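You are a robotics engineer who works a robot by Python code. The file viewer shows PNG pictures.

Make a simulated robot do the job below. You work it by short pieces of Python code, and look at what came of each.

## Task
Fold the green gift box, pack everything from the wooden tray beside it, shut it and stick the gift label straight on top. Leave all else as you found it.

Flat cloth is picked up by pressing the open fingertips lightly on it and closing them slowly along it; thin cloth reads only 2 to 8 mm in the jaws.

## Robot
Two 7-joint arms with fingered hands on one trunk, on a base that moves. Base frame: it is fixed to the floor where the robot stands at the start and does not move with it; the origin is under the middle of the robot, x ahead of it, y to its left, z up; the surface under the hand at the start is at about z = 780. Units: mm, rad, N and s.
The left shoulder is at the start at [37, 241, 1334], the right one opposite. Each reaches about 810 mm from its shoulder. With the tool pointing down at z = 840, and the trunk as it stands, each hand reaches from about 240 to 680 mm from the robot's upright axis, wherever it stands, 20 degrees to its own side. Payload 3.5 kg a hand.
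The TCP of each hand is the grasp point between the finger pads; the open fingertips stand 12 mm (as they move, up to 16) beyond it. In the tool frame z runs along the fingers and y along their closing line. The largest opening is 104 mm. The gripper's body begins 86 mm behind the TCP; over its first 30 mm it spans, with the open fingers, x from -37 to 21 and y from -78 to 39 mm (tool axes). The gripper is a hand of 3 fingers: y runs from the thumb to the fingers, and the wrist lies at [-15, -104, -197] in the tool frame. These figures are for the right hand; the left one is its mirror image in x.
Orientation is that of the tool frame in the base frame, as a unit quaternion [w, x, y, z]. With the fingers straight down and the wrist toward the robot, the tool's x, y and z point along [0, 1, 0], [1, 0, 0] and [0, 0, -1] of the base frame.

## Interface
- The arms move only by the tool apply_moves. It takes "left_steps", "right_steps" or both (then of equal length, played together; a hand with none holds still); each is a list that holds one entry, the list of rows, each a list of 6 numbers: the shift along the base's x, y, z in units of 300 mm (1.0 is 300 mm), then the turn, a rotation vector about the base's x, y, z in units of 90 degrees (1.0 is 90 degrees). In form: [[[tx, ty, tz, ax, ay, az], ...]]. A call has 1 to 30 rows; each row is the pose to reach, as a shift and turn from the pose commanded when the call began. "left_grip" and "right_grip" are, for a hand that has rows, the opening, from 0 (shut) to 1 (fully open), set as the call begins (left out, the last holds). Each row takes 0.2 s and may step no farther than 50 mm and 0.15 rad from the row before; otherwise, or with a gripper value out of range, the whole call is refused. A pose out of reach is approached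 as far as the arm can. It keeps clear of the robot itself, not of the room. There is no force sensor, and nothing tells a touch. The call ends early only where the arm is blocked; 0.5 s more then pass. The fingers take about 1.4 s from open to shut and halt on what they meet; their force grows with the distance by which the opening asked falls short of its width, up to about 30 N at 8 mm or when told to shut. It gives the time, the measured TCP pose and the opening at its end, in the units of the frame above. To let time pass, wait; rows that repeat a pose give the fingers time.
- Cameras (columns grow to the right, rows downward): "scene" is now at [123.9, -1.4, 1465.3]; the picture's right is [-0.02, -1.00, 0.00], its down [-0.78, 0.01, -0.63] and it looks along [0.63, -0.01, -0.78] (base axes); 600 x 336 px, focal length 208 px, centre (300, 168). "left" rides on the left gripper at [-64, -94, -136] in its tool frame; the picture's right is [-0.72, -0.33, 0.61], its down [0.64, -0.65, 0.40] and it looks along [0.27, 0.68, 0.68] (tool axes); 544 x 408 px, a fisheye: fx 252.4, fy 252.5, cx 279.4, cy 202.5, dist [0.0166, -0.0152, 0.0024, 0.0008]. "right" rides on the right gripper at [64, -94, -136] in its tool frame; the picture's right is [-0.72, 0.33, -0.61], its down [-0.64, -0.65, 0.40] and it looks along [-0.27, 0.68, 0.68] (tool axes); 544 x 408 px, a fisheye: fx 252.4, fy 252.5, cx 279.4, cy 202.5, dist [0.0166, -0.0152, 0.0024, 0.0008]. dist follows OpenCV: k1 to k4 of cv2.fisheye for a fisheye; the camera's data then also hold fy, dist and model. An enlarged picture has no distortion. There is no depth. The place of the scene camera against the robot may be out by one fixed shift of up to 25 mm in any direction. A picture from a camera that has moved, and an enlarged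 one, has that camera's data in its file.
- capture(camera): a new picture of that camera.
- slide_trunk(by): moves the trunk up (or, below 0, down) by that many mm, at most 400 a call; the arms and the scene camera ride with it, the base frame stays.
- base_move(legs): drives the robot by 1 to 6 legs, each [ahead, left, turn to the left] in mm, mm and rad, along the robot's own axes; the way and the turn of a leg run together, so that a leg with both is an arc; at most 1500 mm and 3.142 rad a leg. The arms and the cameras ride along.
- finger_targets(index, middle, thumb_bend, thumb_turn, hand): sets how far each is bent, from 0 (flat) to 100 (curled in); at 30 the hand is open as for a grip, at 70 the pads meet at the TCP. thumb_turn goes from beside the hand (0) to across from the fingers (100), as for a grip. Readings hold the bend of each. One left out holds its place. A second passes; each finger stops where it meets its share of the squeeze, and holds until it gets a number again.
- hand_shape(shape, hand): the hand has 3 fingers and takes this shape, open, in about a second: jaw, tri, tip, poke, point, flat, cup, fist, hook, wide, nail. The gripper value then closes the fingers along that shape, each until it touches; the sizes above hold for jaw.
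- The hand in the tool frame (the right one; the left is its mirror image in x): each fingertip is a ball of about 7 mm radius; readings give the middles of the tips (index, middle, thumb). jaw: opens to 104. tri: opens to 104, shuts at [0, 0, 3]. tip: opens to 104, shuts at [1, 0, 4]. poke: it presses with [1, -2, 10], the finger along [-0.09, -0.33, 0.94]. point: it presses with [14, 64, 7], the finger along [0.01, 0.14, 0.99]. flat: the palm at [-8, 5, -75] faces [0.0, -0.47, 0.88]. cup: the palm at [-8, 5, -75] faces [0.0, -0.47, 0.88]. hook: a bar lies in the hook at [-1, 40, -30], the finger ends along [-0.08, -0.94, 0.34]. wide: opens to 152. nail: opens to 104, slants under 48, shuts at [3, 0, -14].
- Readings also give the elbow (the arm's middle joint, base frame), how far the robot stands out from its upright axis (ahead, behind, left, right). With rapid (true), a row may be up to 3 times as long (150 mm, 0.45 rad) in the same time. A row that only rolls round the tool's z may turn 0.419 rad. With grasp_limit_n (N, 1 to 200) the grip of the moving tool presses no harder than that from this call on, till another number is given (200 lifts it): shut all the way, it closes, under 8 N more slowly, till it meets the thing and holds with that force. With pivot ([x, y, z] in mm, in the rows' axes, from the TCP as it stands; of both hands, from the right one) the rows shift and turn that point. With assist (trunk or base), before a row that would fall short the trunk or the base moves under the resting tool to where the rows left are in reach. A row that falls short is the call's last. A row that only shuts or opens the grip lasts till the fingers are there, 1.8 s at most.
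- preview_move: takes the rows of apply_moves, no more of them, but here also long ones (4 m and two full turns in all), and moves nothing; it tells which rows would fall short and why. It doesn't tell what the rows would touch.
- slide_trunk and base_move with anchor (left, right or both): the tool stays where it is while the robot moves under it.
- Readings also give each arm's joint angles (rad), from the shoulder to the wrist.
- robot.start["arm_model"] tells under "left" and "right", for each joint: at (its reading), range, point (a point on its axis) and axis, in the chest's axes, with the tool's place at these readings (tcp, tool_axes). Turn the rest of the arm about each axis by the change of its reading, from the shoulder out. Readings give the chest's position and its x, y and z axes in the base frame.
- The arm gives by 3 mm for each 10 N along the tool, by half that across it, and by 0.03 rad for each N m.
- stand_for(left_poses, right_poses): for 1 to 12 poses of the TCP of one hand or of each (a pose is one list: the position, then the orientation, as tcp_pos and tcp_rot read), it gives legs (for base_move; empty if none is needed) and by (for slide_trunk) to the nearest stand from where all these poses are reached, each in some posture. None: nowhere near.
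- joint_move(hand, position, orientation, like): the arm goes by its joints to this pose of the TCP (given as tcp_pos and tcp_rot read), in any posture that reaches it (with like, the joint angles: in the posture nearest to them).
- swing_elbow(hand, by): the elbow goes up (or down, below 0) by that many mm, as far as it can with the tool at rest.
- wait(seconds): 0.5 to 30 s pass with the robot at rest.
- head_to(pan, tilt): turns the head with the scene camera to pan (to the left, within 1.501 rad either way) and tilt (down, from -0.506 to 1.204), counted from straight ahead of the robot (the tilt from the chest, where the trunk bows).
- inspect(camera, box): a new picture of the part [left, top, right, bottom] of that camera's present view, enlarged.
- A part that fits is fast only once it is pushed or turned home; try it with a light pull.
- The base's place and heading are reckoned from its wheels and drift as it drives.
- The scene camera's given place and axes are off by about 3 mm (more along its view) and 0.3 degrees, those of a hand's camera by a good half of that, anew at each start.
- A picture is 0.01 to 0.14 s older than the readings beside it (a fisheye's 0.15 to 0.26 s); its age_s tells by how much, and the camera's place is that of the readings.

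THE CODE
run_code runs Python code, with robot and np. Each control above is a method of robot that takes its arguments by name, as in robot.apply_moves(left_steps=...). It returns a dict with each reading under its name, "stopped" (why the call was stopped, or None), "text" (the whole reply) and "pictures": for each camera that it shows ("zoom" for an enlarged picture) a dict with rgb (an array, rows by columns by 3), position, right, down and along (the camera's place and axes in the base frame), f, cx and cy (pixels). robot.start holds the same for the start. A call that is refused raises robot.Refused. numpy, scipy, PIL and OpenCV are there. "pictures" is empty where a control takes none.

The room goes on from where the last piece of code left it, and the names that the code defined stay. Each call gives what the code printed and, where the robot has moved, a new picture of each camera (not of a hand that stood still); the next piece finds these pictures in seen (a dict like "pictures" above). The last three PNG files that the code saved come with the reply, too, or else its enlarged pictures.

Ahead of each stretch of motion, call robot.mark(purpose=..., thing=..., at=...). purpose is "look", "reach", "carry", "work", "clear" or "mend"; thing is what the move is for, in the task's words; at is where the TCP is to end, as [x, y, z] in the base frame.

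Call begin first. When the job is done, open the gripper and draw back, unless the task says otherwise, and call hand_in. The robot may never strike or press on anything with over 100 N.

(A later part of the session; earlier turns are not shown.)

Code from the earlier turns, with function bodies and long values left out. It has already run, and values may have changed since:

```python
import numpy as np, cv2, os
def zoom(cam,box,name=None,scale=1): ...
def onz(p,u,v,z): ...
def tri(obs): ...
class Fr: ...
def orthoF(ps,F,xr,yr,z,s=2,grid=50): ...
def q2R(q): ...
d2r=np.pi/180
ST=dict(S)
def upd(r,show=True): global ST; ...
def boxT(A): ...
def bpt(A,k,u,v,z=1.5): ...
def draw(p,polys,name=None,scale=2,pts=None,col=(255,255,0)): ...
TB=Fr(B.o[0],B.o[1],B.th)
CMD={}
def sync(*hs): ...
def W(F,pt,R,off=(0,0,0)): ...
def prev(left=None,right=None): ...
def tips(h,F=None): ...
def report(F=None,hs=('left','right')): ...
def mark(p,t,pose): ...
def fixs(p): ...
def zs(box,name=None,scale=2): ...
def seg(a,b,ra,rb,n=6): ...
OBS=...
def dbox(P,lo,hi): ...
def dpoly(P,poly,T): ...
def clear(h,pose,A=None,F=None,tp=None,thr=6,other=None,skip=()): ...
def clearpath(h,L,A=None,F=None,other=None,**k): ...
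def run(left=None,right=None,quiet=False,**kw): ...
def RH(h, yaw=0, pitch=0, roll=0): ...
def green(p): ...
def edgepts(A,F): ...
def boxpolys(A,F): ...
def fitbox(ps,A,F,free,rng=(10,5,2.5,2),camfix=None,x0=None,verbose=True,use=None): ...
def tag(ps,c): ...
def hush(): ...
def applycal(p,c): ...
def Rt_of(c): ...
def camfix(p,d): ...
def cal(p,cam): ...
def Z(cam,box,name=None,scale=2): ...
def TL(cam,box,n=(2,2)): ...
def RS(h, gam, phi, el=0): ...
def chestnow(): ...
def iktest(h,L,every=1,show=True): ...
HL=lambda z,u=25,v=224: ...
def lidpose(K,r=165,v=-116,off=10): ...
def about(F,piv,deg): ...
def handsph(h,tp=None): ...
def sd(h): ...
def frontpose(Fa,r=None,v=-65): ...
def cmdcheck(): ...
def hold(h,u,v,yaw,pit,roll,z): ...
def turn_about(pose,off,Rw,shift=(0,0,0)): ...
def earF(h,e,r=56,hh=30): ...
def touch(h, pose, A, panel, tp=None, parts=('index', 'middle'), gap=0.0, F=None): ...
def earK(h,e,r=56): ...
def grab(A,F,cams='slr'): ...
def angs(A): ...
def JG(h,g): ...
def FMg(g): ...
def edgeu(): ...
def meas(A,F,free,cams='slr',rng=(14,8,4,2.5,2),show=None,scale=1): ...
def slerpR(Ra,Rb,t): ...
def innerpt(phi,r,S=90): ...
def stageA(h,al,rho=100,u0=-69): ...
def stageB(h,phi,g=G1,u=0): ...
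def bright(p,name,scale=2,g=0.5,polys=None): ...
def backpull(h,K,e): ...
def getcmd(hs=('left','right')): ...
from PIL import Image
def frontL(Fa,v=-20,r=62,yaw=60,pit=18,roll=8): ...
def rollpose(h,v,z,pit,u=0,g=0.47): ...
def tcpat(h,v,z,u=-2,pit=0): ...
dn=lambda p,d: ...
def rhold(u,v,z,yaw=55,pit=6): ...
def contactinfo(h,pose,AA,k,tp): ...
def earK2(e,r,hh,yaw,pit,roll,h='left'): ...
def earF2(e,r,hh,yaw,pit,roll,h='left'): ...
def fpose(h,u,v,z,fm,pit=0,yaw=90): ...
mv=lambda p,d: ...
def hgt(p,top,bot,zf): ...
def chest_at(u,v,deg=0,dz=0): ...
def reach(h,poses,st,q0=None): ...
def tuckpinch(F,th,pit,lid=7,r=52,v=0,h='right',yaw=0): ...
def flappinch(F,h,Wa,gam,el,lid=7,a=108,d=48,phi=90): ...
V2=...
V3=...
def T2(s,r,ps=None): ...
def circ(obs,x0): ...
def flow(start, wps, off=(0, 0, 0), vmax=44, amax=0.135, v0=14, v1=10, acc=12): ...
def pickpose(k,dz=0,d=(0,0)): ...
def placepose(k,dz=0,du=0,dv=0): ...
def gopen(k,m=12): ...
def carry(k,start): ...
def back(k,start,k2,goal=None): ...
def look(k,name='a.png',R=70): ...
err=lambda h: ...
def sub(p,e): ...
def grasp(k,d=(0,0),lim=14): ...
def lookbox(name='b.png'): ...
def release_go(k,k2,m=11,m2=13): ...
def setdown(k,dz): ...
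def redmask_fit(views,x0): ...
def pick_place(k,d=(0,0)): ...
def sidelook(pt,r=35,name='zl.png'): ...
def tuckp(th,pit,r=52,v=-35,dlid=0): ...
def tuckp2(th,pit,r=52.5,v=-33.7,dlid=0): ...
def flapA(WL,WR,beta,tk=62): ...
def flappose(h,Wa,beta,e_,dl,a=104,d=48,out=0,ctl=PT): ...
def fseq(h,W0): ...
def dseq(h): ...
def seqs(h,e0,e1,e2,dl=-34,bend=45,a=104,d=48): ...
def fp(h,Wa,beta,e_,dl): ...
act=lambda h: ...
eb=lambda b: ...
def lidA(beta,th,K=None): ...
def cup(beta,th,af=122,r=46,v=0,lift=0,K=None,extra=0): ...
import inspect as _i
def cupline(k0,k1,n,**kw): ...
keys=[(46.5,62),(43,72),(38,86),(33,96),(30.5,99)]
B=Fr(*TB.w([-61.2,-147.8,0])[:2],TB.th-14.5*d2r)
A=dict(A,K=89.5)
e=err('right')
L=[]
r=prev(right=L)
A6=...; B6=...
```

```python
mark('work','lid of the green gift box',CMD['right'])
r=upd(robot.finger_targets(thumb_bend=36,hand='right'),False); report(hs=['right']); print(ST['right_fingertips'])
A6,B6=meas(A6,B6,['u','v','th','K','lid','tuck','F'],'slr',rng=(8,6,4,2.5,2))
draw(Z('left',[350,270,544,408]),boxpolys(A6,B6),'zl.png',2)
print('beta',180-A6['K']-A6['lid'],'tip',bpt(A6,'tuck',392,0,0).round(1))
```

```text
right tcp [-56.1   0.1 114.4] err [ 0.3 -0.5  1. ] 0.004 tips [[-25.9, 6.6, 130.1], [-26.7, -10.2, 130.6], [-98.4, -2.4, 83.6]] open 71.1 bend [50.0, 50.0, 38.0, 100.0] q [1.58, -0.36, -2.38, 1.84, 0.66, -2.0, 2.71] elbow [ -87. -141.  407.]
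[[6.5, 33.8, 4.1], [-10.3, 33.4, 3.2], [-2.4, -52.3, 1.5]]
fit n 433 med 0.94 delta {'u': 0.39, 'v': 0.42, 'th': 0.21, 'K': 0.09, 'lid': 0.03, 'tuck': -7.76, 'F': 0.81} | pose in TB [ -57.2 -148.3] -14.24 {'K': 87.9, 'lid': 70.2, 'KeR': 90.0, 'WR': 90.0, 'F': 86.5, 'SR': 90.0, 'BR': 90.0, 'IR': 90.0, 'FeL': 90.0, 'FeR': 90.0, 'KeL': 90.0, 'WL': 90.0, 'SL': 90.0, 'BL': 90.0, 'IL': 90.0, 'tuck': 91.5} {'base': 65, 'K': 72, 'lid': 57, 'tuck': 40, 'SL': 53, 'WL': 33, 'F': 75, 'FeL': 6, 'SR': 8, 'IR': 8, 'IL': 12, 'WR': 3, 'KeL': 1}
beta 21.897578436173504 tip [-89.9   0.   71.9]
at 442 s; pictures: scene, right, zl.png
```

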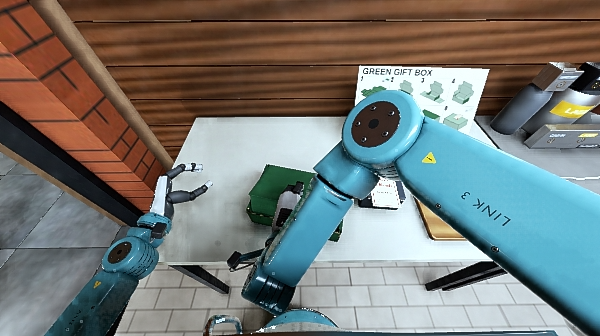

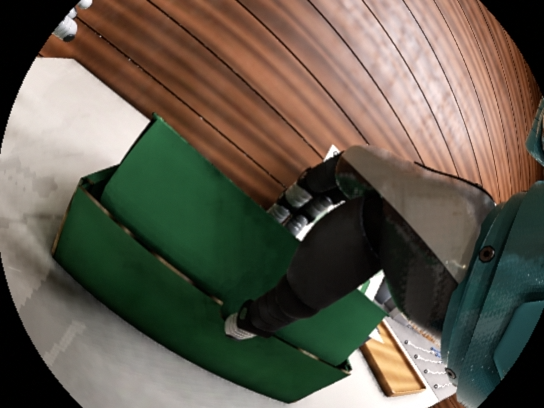

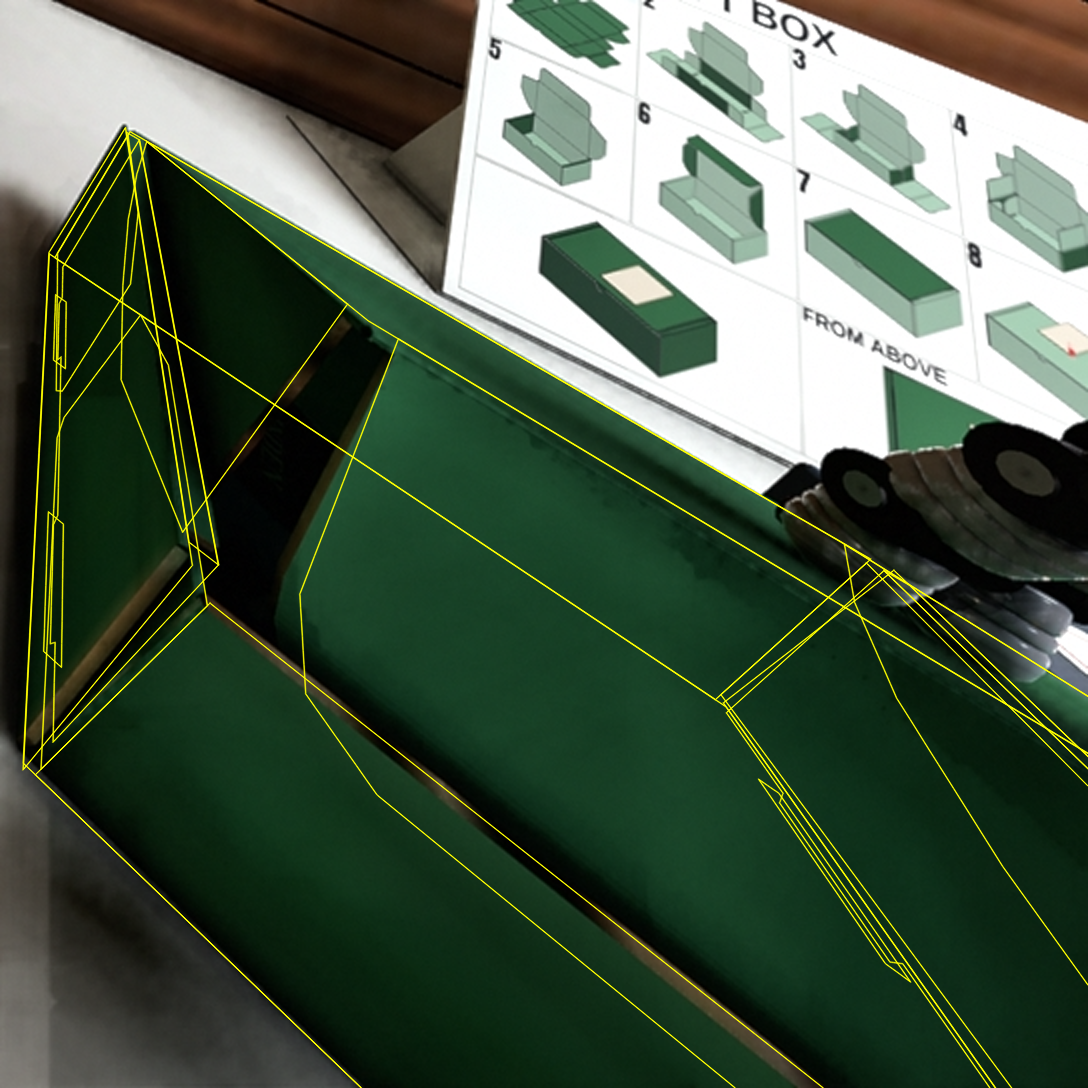

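```python
B=Fr(*TB.w([-57.6,-148.3,0])[:2],TB.th-14.3*d2r); A=dict(A,K=88.0)
tp=np.array(ST['right_fingertips']); FC=tp[:2].mean(0); e=err('right')
def presspose(b,a,pit,v=-2,dz=0):
    AA=lidA(b,95); return W(B,bpt(AA,'lid',160+a,v,-7.3)+[0,0,dz],RH('right',0,pit,0),FC)
cur=B.l(np.array(ST['right_tcp_pos'])+q2R(ST['right_tcp_rot'])@FC); print(cur,(np.linalg.inv(boxT(lidA(21.9,95))['lid'])@np.r_[cur,1]).round(1))
L=[]
for b,a,pit in[(18.5,126,30),(14,128,25),(9.5,130,20),(5.5,131,17),(2.5,132,15),(0.3,132,14),(-1.0,132,14)]:
    p=presspose(b,a,pit); L.append(sub(p,e)); print(b,B.l(p[0]+p[1]@FC).round(1),B.l(p[0]+p[1]@tp[2]).round(1),clear('right',p,dict(lidA(b,92+b*0.3)),B,tp=tp,thr=6))
iktest('right',L); r=prev(right=L)
if 'every row is in reach' in r['text']:
    mark('work','lid of the green gift box',L[-1]); run(right=L)
    A6,B6=meas(lidA(0,90),B,['u','v','th','K','lid','F'],'slr',rng=(8,6,4,2.5,2),show='m.png',scale=2)
    bright(Z('left',[350,270,544,408]),'zl.png',1.4,0.7); bright(Z('right',[40,100,400,408]),'zr.png',1.4,0.6)
    print('beta',180-A6['K']-A6['lid'])
```

```text
[-29.9  -2.1 130.4] [285.4  -2.1  -3.4   1. ]
18.5 [-32.   -2.  127.4] [-107.5   -2.5   86.3] {'index/lid': 0.2, 'middle/lid': 0.4}
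14 [-37.4  -2.  118.6] [-116.2   -2.5   84.2] {'index/lid': 0.1, 'middle/lid': 0.5}
9.5 [-42.1  -2.  109.2] [-123.5   -2.5   81.8] {'index/lid': 0.0, 'middle/lid': 0.6}
5.5 [-44.9  -2.  100.4] [-127.6   -2.5   77.3] {'index/lid': -0.0, 'middle/lid': 0.6}
2.5 [-46.8  -2.   93.6] [-130.3   -2.5   73.4] {'index/lid': -0.1, 'middle/lid': 0.7}
0.3 [-47.2  -2.   88.5] [-131.1   -2.5   69.8] {'index/lid': -0.1, 'middle/lid': 0.7}
-1.0 [-47.4  -2.   85.5] [-131.3   -2.5   66.9] {'index/lid': -0.1, 'middle/lid': 0.7}
0 [ 1.6 -0.3 -2.3  1.9  0.6 -2.   2.6] 0 0.0 [ -82. -155.  404.]
1 [ 1.5 -0.2 -2.2  1.9  0.6 -2.   2.5] 0 0.0 [ -72. -178.  385.]
2 [ 1.4 -0.1 -2.1  1.9  0.5 -2.   2.4] 0 0.0 [ -66. -203.  360.]
3 [ 1.3 -0.1 -2.   1.9  0.4 -2.   2.3] 0 0.0 [ -67. -220.  338.]
4 [ 1.3 -0.  -2.   1.9  0.3 -2.   2.2] 0 0.0 [ -71. -232.  320.]
5 [ 1.2  0.  -1.9  1.9  0.3 -2.   2.2] 0 0.0 [ -75. -241.  306.]
6 [ 1.2  0.  -1.9  1.9  0.3 -2.   2.1] 0 0.0 [ -78. -243.  300.]
7 rows; every row is in reach
right fingertips at the last pose, as now bent (base frame): [[592.0, 163.0, 865.0], [585.0, 148.0, 866.0], [510.0, 184.0, 846.0]]
NOTE ["right hand out of reach, approached as far as the arm can: row 2 (row 2: the arm would meet the robot's body; short by 8.0 mm and 0.07 rad)"]
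right tcp [-64.3  -0.2 114. ] err [16.9 -0.6 34. ] 0.272 tips [[-32.6, 5.7, 128.9], [-30.8, -11.6, 127.7], [-108.0, -2.4, 85.3]] open 72.8 bend [48.0, 48.0, 37.0, 100.0] q [1.56, -0.29, -2.3, 1.87, 0.63, -1.98, 2.64] elbow [ -81. -156.  404.]
fit n 457 med 1.06 delta {'u': -0.25, 'v': 0.4, 'th': -0.11, 'K': -0.21, 'lid': 4.2, 'F': 0.44} | pose in TB [ -57.7 -147.9] -14.41 {'K': 87.8, 'lid': 96.2, 'KeR': 90.0, 'WR': 90.0, 'F': 86.1, 'SR': 90.0, 'BR': 90.0, 'IR': 90.0, 'FeL': 90.0, 'FeR': 90.0, 'KeL': 90.0, 'WL': 90.0, 'SL': 90.0, 'BL': 90.0, 'IL': 90.0, 'tuck': 90.0} {'K': 74, 'lid': 112, 'SL': 50, 'base': 62, 'F': 81, 'tuck': 21, 'FeL': 11, 'SR': 5, 'IL': 18, 'WL': 16, 'IR': 4, 'FeR': 3}
beta -3.991384465892196
at 443 s; pictures: scene, right, m.png, zl.png, zr.png
```

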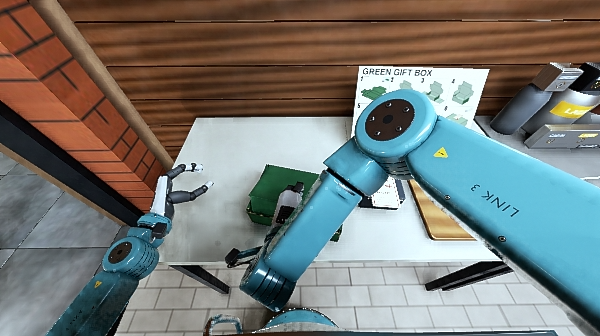

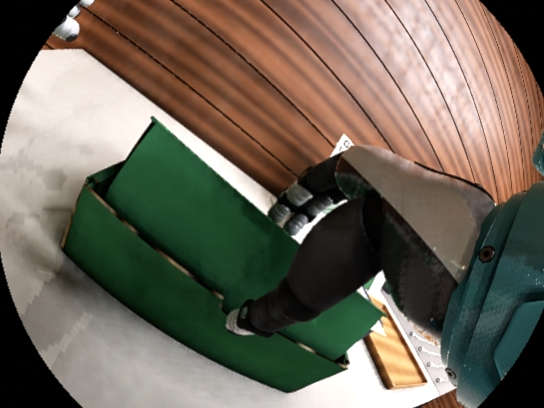

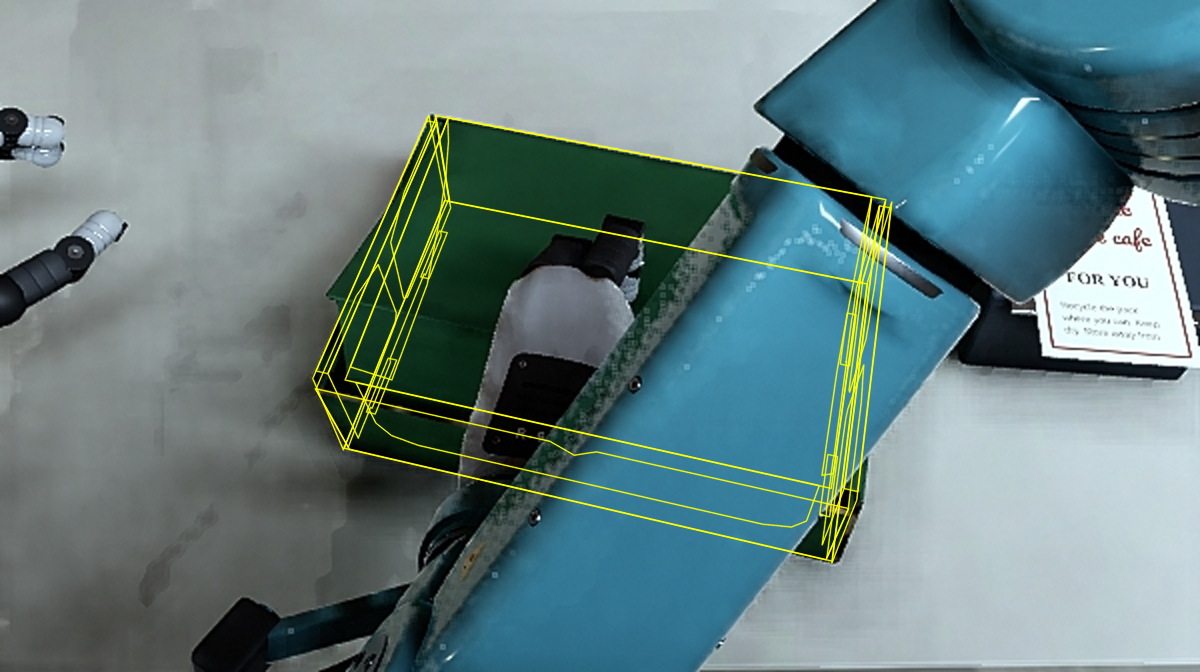

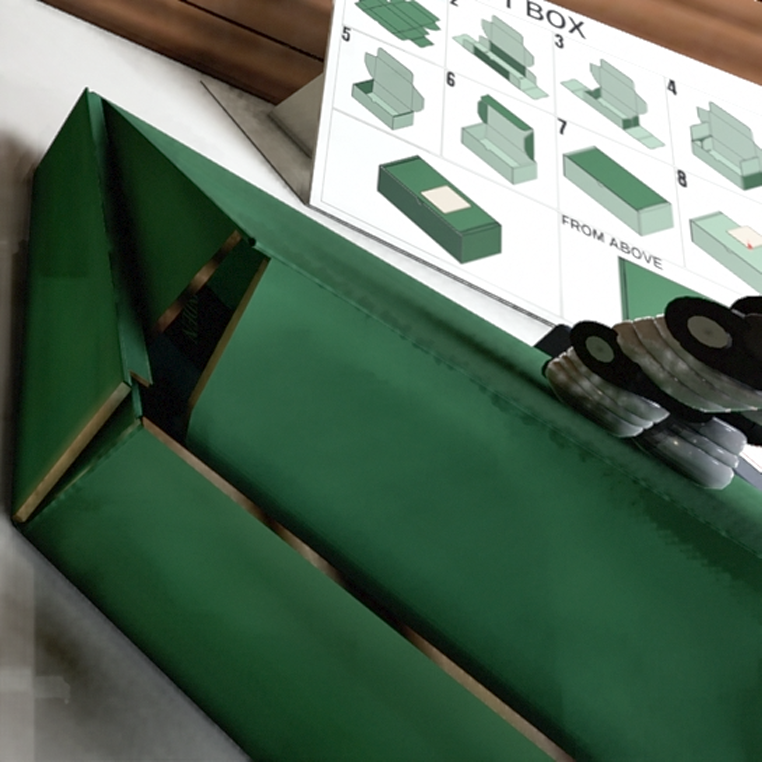

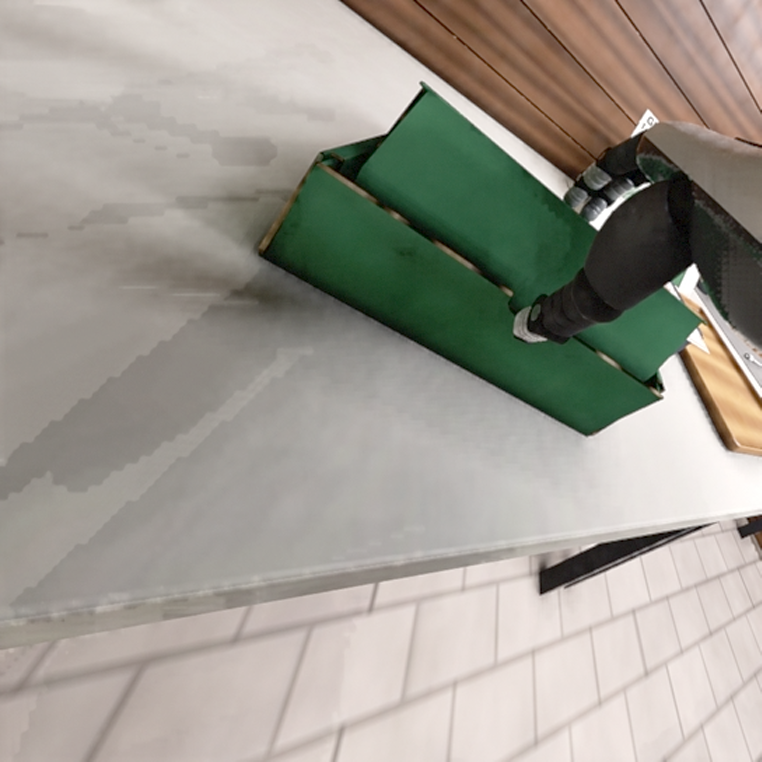

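```python
sync('right') if 'h' in _i.signature(sync).parameters else sync()
report(hs=['right'])
tp=np.array(ST['right_fingertips']); FC=tp[:2].mean(0); print(tp)
cur=B.l(np.array(ST['right_tcp_pos'])+q2R(ST['right_tcp_rot'])@FC); Rr=B.R.T@CMD['right'][1]; print(cur,Rr.round(2),np.degrees(np.arctan2(Rr[2,1],Rr[0,1])))
A6,B6=meas(lidA(19,97),B,['u','v','th','K','lid'],'slr',rng=(6,4,2.5,2)); print(180-A6['K']-A6['lid'])
for seq in([(18.5,126,23),(16,127,16),(12,129,10),(7.5,131,6),(3.5,132,4),(0.8,132,4),(-1,132,4)],):
    L=[presspose(b,a,pit) for b,a,pit in seq]; iktest('right',L); prev(right=L)
```

```text
right tcp [-64.3  -0.2 114. ] err [0. 0. 0.] 0.0 tips [[-32.6, 5.7, 128.9], [-30.8, -11.6, 127.7], [-108.0, -2.4, 85.3]] open 72.8 bend [48.0, 48.0, 37.0, 100.0] q [1.56, -0.29, -2.3, 1.87, 0.63, -1.98, 2.64] elbow [ -81. -156.  404.]
[[  6.1  34.8   2.7]
 [-11.1  35.9   4.6]
 [ -2.5 -52.2   3.4]]
[-31.7  -2.9 128.3] [[ 0.   0.9  0.5]
 [ 1.  -0.   0. ]
 [ 0.   0.5 -0.9]] 29.594676785600004
fit n 425 med 0.94 delta {'u': 0.29, 'v': 0.24, 'th': -0.27, 'K': -0.02, 'lid': -1.62} | pose in TB [ -57.3 -148.1] -14.57 {'K': 88.0, 'lid': 71.4, 'KeR': 90.0, 'WR': 90.0, 'F': 85.7, 'SR': 90.0, 'BR': 90.0, 'IR': 90.0, 'FeL': 90.0, 'FeR': 90.0, 'KeL': 90.0, 'WL': 90.0, 'SL': 90.0, 'BL': 90.0, 'IL': 90.0, 'tuck': 97.0} {'K': 75, 'lid': 53, 'tuck': 37, 'SL': 56, 'WL': 41, 'base': 33, 'F': 74, 'FeL': 19, 'SR': 5, 'IL': 14, 'WR': 8, 'IR': 4, 'FeR': 6}
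20.64815430234802
0 [ 1.5 -0.2 -2.1  1.9  0.6 -2.   2.5] 0 0.0 [ -64. -191.  386.]
1 [ 1.4 -0.  -2.   1.9  0.5 -2.   2.3] 0 0.0 [ -58. -226.  355.]
2 [ 1.3  0.  -1.9  1.9  0.5 -1.9  2.2] 0 0.0 [ -58. -242.  341.]
3 [ 1.3  0.  -1.9  1.9  0.5 -1.9  2.2] 0 0.0 [ -57. -247.  340.]
4 [ 1.3  0.1 -1.8  1.9  0.5 -1.9  2.1] 0 0.0 [ -58. -252.  333.]
5 [ 1.2  0.1 -1.8  1.9  0.5 -1.9  2.1] 0 0.0 [ -63. -255.  321.]
6 [ 1.2  0.1 -1.8  1.9  0.4 -1.9  2.1] 0 0.0 [ -68. -258.  310.]
7 rows; every row is in reach
right fingertips at the last pose, as now bent (base frame): [[592.0, 164.0, 864.0], [587.0, 147.0, 864.0], [507.0, 185.0, 860.0]]
at 443 s; pictures: scene
```

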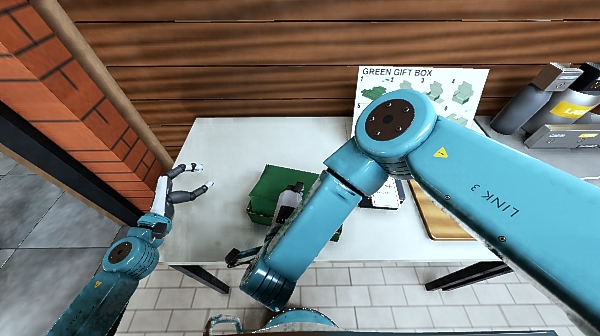

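```python
e=B.R@np.array([0.3,-0.5,0.8])
seq=[(19.3,126,23),(17.5,127,16),(13.5,129,10),(9,131,7),(4.5,132,5),(1.2,132,5),(-1.2,132,5)]
L=[sub(presspose(b,a,pit),e) for b,a,pit in seq]
clearpath('right',L,[lidA(b,92+0.3*b) for b,_,_ in seq],B,tp=tp,thr=6)
mark('work','lid of the green gift box',L[-1]); r=run(right=L,assist='trunk')
A6,B6=meas(lidA(0,90),B,['u','v','th','K','lid','F'],'slr',rng=(6,4,2.5,2),show='m.png',scale=2)
bright(Z('left',[350,270,544,408]),'zl.png',1.4,0.7); bright(Z('right',[40,100,400,408]),'zr.png',1.4,0.6)
print('beta',180-A6['K']-A6['lid'])
```

```text
right clearance {'index/lid': (-0.2, 0), 'middle/lid': (-1.4, 4)}
right tcp [-81.4   0.7  86.8] err [ 1.9 -0.3  2. ] 0.006 tips [[-48.2, 6.9, 85.4], [-47.5, -10.3, 86.9], [-133.0, -2.0, 78.7]] open 70.5 bend [50.0, 50.0, 37.0, 100.0] q [1.44, -0.01, -2.01, 1.91, 0.64, -1.76, 2.32] elbow [ -51. -231.  369.]
fit n 441 med 1.02 delta {'u': 1.57, 'v': 0.8, 'th': -0.59, 'K': 2.66, 'lid': -0.02, 'F': 0.04} | pose in TB [ -55.9 -147.9] -14.89 {'K': 90.7, 'lid': 92.0, 'KeR': 90.0, 'WR': 90.0, 'F': 85.7, 'SR': 90.0, 'BR': 90.0, 'IR': 90.0, 'FeL': 90.0, 'FeR': 90.0, 'KeL': 90.0, 'WL': 90.0, 'SL': 90.0, 'BL': 90.0, 'IL': 90.0, 'tuck': 90.0} {'K': 81, 'lid': 126, 'SL': 66, 'base': 50, 'F': 84, 'FeL': 13, 'IL': 1, 'IR': 3, 'KeR': 1, 'tuck': 2, 'WL': 1, 'FeR': 7, 'SR': 5, 'WR': 1}
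beta -2.6389719511852263
at 445 s; pictures: scene, right, m.png, zl.png, zr.png
```

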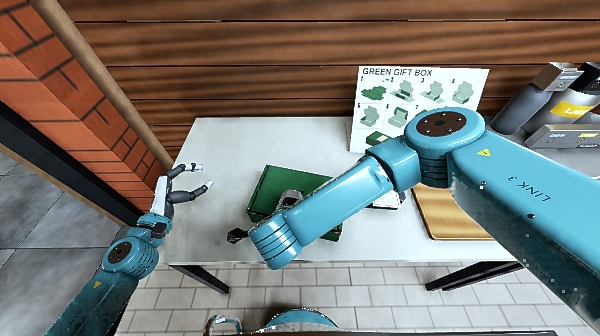

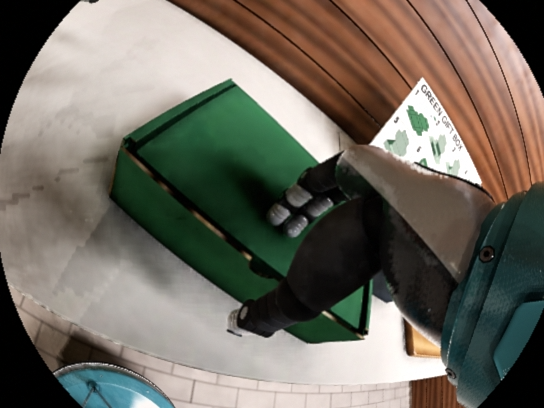

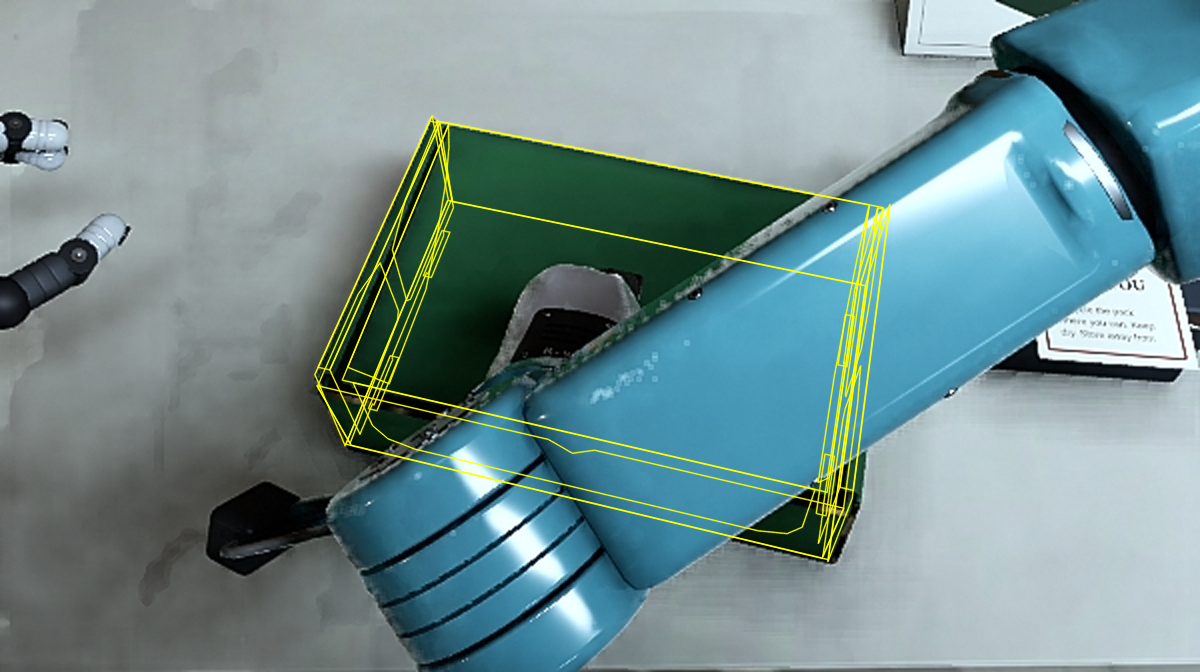

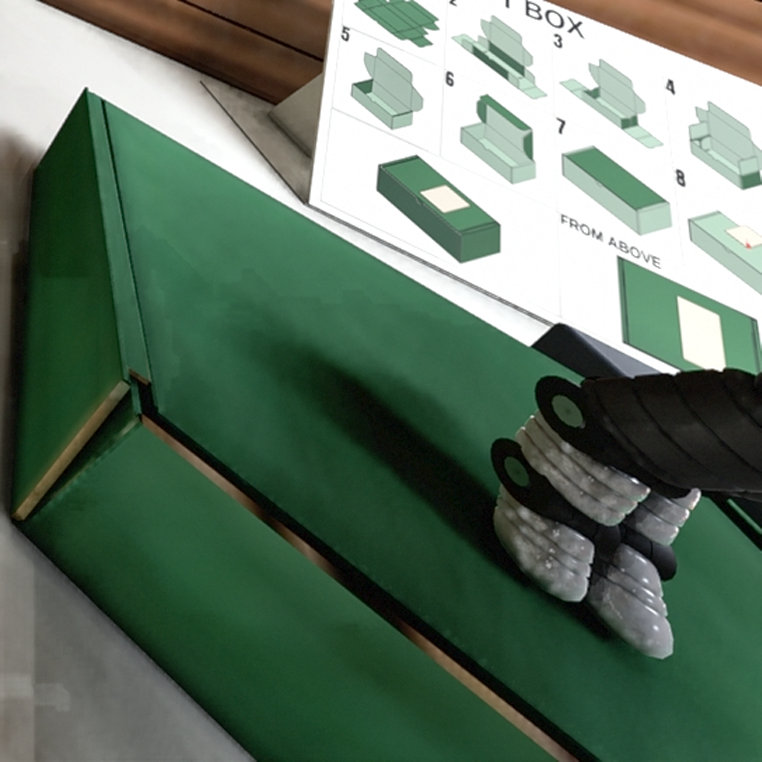

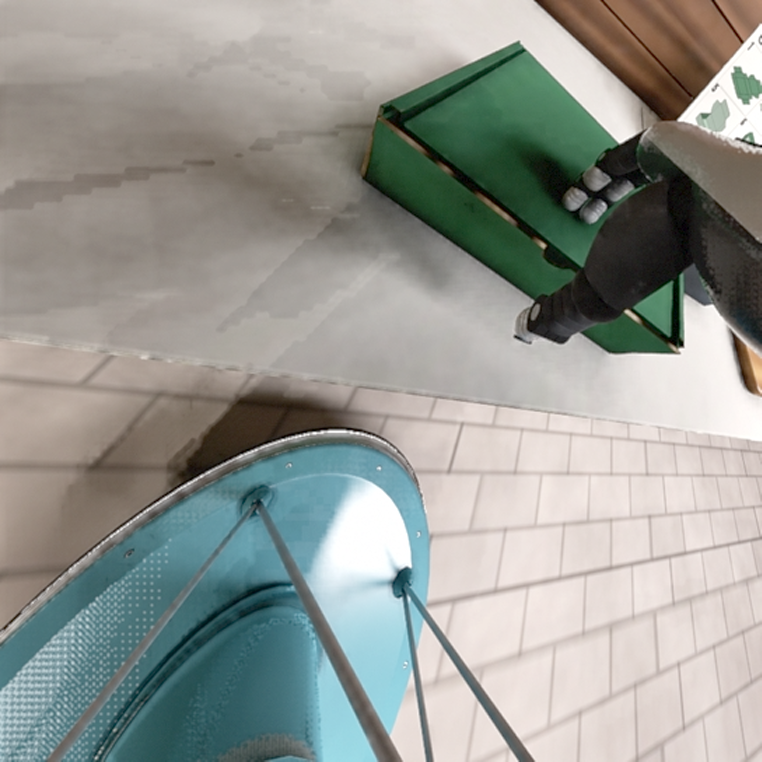

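```python
print([k for k in V2],[k for k in V3])
for nm,V in(('2',V2),('3',V3)):
    for k in V:
        if 'label' in k: print(nm,k,V[k]['rgb'].shape,TB.l(V[k]['position']).round())
ims=[Image.fromarray(V[k]['rgb']) for V in(V2,V3) for k in V if 'label' in k]
Wd=sum(i.width for i in ims); H=max(i.height for i in ims); im=Image.new('RGB',(Wd,H)); x=0
for i in ims: im.paste(i,(x,0)); x+=i.width
im.save('lab.png')
bright(Z('left',[490,205,544,275]),'card.png',1.5,1.0)
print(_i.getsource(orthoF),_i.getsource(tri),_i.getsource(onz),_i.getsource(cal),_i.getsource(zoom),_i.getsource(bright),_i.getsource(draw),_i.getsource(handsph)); print(OBS)
```

```text
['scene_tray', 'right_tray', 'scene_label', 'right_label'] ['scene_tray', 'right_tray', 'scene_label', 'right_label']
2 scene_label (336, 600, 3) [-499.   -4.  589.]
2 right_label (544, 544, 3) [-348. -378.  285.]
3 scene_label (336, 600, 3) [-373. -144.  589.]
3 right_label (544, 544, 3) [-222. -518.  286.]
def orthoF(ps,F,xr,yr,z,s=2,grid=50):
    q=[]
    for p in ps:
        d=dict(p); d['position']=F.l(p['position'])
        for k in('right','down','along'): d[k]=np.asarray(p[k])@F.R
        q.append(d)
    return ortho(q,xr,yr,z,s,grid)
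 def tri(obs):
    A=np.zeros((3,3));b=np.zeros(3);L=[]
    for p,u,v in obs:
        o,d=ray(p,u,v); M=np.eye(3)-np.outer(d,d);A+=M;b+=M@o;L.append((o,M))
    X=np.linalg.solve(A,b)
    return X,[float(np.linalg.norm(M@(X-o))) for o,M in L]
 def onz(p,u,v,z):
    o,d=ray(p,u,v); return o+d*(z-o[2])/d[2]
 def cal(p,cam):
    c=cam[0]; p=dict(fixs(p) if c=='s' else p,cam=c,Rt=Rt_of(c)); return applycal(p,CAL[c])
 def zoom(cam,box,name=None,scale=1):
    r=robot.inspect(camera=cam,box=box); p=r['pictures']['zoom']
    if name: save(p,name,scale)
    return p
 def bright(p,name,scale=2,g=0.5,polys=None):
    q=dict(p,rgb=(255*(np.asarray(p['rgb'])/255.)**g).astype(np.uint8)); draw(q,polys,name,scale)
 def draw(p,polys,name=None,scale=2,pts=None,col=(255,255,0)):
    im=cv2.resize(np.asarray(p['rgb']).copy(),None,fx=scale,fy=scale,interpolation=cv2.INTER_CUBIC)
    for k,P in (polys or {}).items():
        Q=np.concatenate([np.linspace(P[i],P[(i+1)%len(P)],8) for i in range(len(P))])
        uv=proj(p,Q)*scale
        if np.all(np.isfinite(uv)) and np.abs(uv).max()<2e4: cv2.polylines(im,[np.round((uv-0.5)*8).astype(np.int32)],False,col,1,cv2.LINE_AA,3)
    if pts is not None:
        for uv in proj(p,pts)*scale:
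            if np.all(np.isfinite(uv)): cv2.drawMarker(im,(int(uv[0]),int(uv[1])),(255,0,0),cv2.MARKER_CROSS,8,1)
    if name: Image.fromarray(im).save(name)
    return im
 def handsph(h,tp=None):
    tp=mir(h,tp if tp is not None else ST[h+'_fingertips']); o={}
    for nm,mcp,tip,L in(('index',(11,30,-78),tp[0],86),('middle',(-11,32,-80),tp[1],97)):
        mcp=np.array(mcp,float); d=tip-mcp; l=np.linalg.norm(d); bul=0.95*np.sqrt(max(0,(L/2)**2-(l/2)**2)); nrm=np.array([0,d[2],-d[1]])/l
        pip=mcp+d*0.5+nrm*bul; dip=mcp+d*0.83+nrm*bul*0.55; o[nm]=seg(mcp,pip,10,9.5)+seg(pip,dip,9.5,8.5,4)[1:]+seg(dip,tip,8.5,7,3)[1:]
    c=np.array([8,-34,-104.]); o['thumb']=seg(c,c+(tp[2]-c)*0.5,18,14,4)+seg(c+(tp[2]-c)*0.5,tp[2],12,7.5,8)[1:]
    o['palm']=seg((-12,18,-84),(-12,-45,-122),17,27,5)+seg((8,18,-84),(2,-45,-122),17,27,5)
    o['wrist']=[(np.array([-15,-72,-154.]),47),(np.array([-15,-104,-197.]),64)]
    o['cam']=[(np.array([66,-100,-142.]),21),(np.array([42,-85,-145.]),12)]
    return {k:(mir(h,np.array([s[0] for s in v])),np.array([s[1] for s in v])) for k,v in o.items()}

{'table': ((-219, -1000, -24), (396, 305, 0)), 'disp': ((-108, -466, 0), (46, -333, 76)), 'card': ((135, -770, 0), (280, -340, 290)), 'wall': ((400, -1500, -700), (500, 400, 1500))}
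at 445 s; pictures: card.png
```

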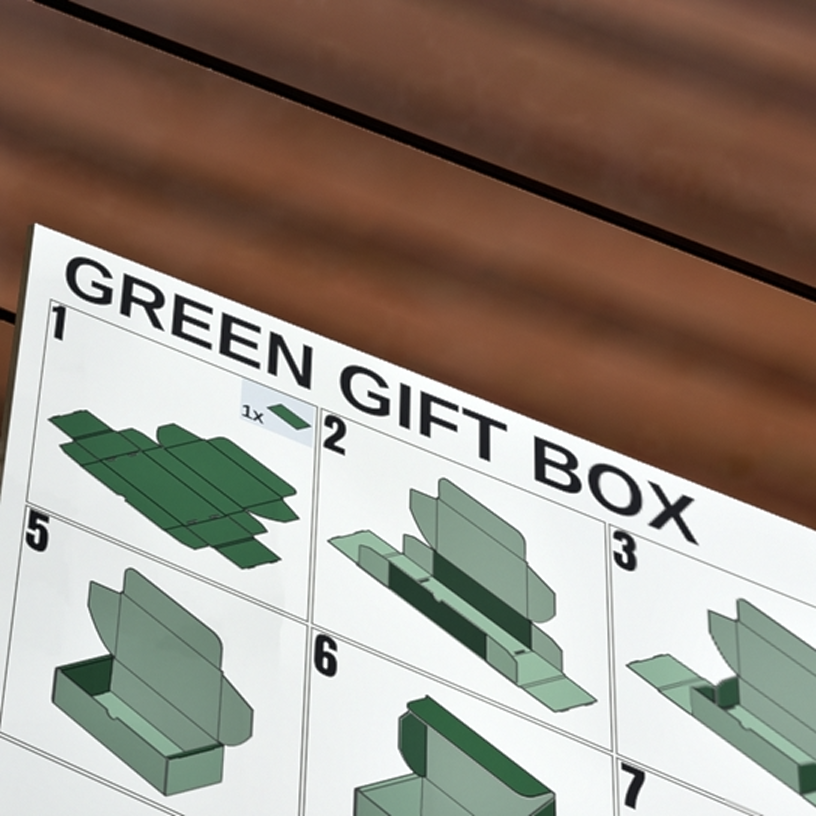

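View lab.png

```text
The path lab.png is not an absolute path, it should start with `/`. Maybe you meant /lab.png?
```

```python
import os; print(os.getcwd())
im=Image.new('RGB',(1200+1088,1088+0))
im.paste(Image.fromarray(V3['scene_label']['rgb']).resize((1200,672),Image.BICUBIC),(0,0)); im.paste(Image.fromarray(V3['right_label']['rgb']).resize((1088,1088),Image.BICUBIC),(1200,0)); im.save('lab3.png')
im=Image.new('RGB',(1200+1088,1088+0))
im.paste(Image.fromarray(V2['scene_label']['rgb']).resize((1200,672),Image.BICUBIC),(0,0)); im.paste(Image.fromarray(V2['right_label']['rgb']).resize((1088,1088),Image.BICUBIC),(1200,0)); im.save('lab2.png')
bright(Z('left',[480,270,544,340]),'card.png',1.5,1.0)
```

```text
/workdir/runs/start0
at 445 s; pictures: card.png
```

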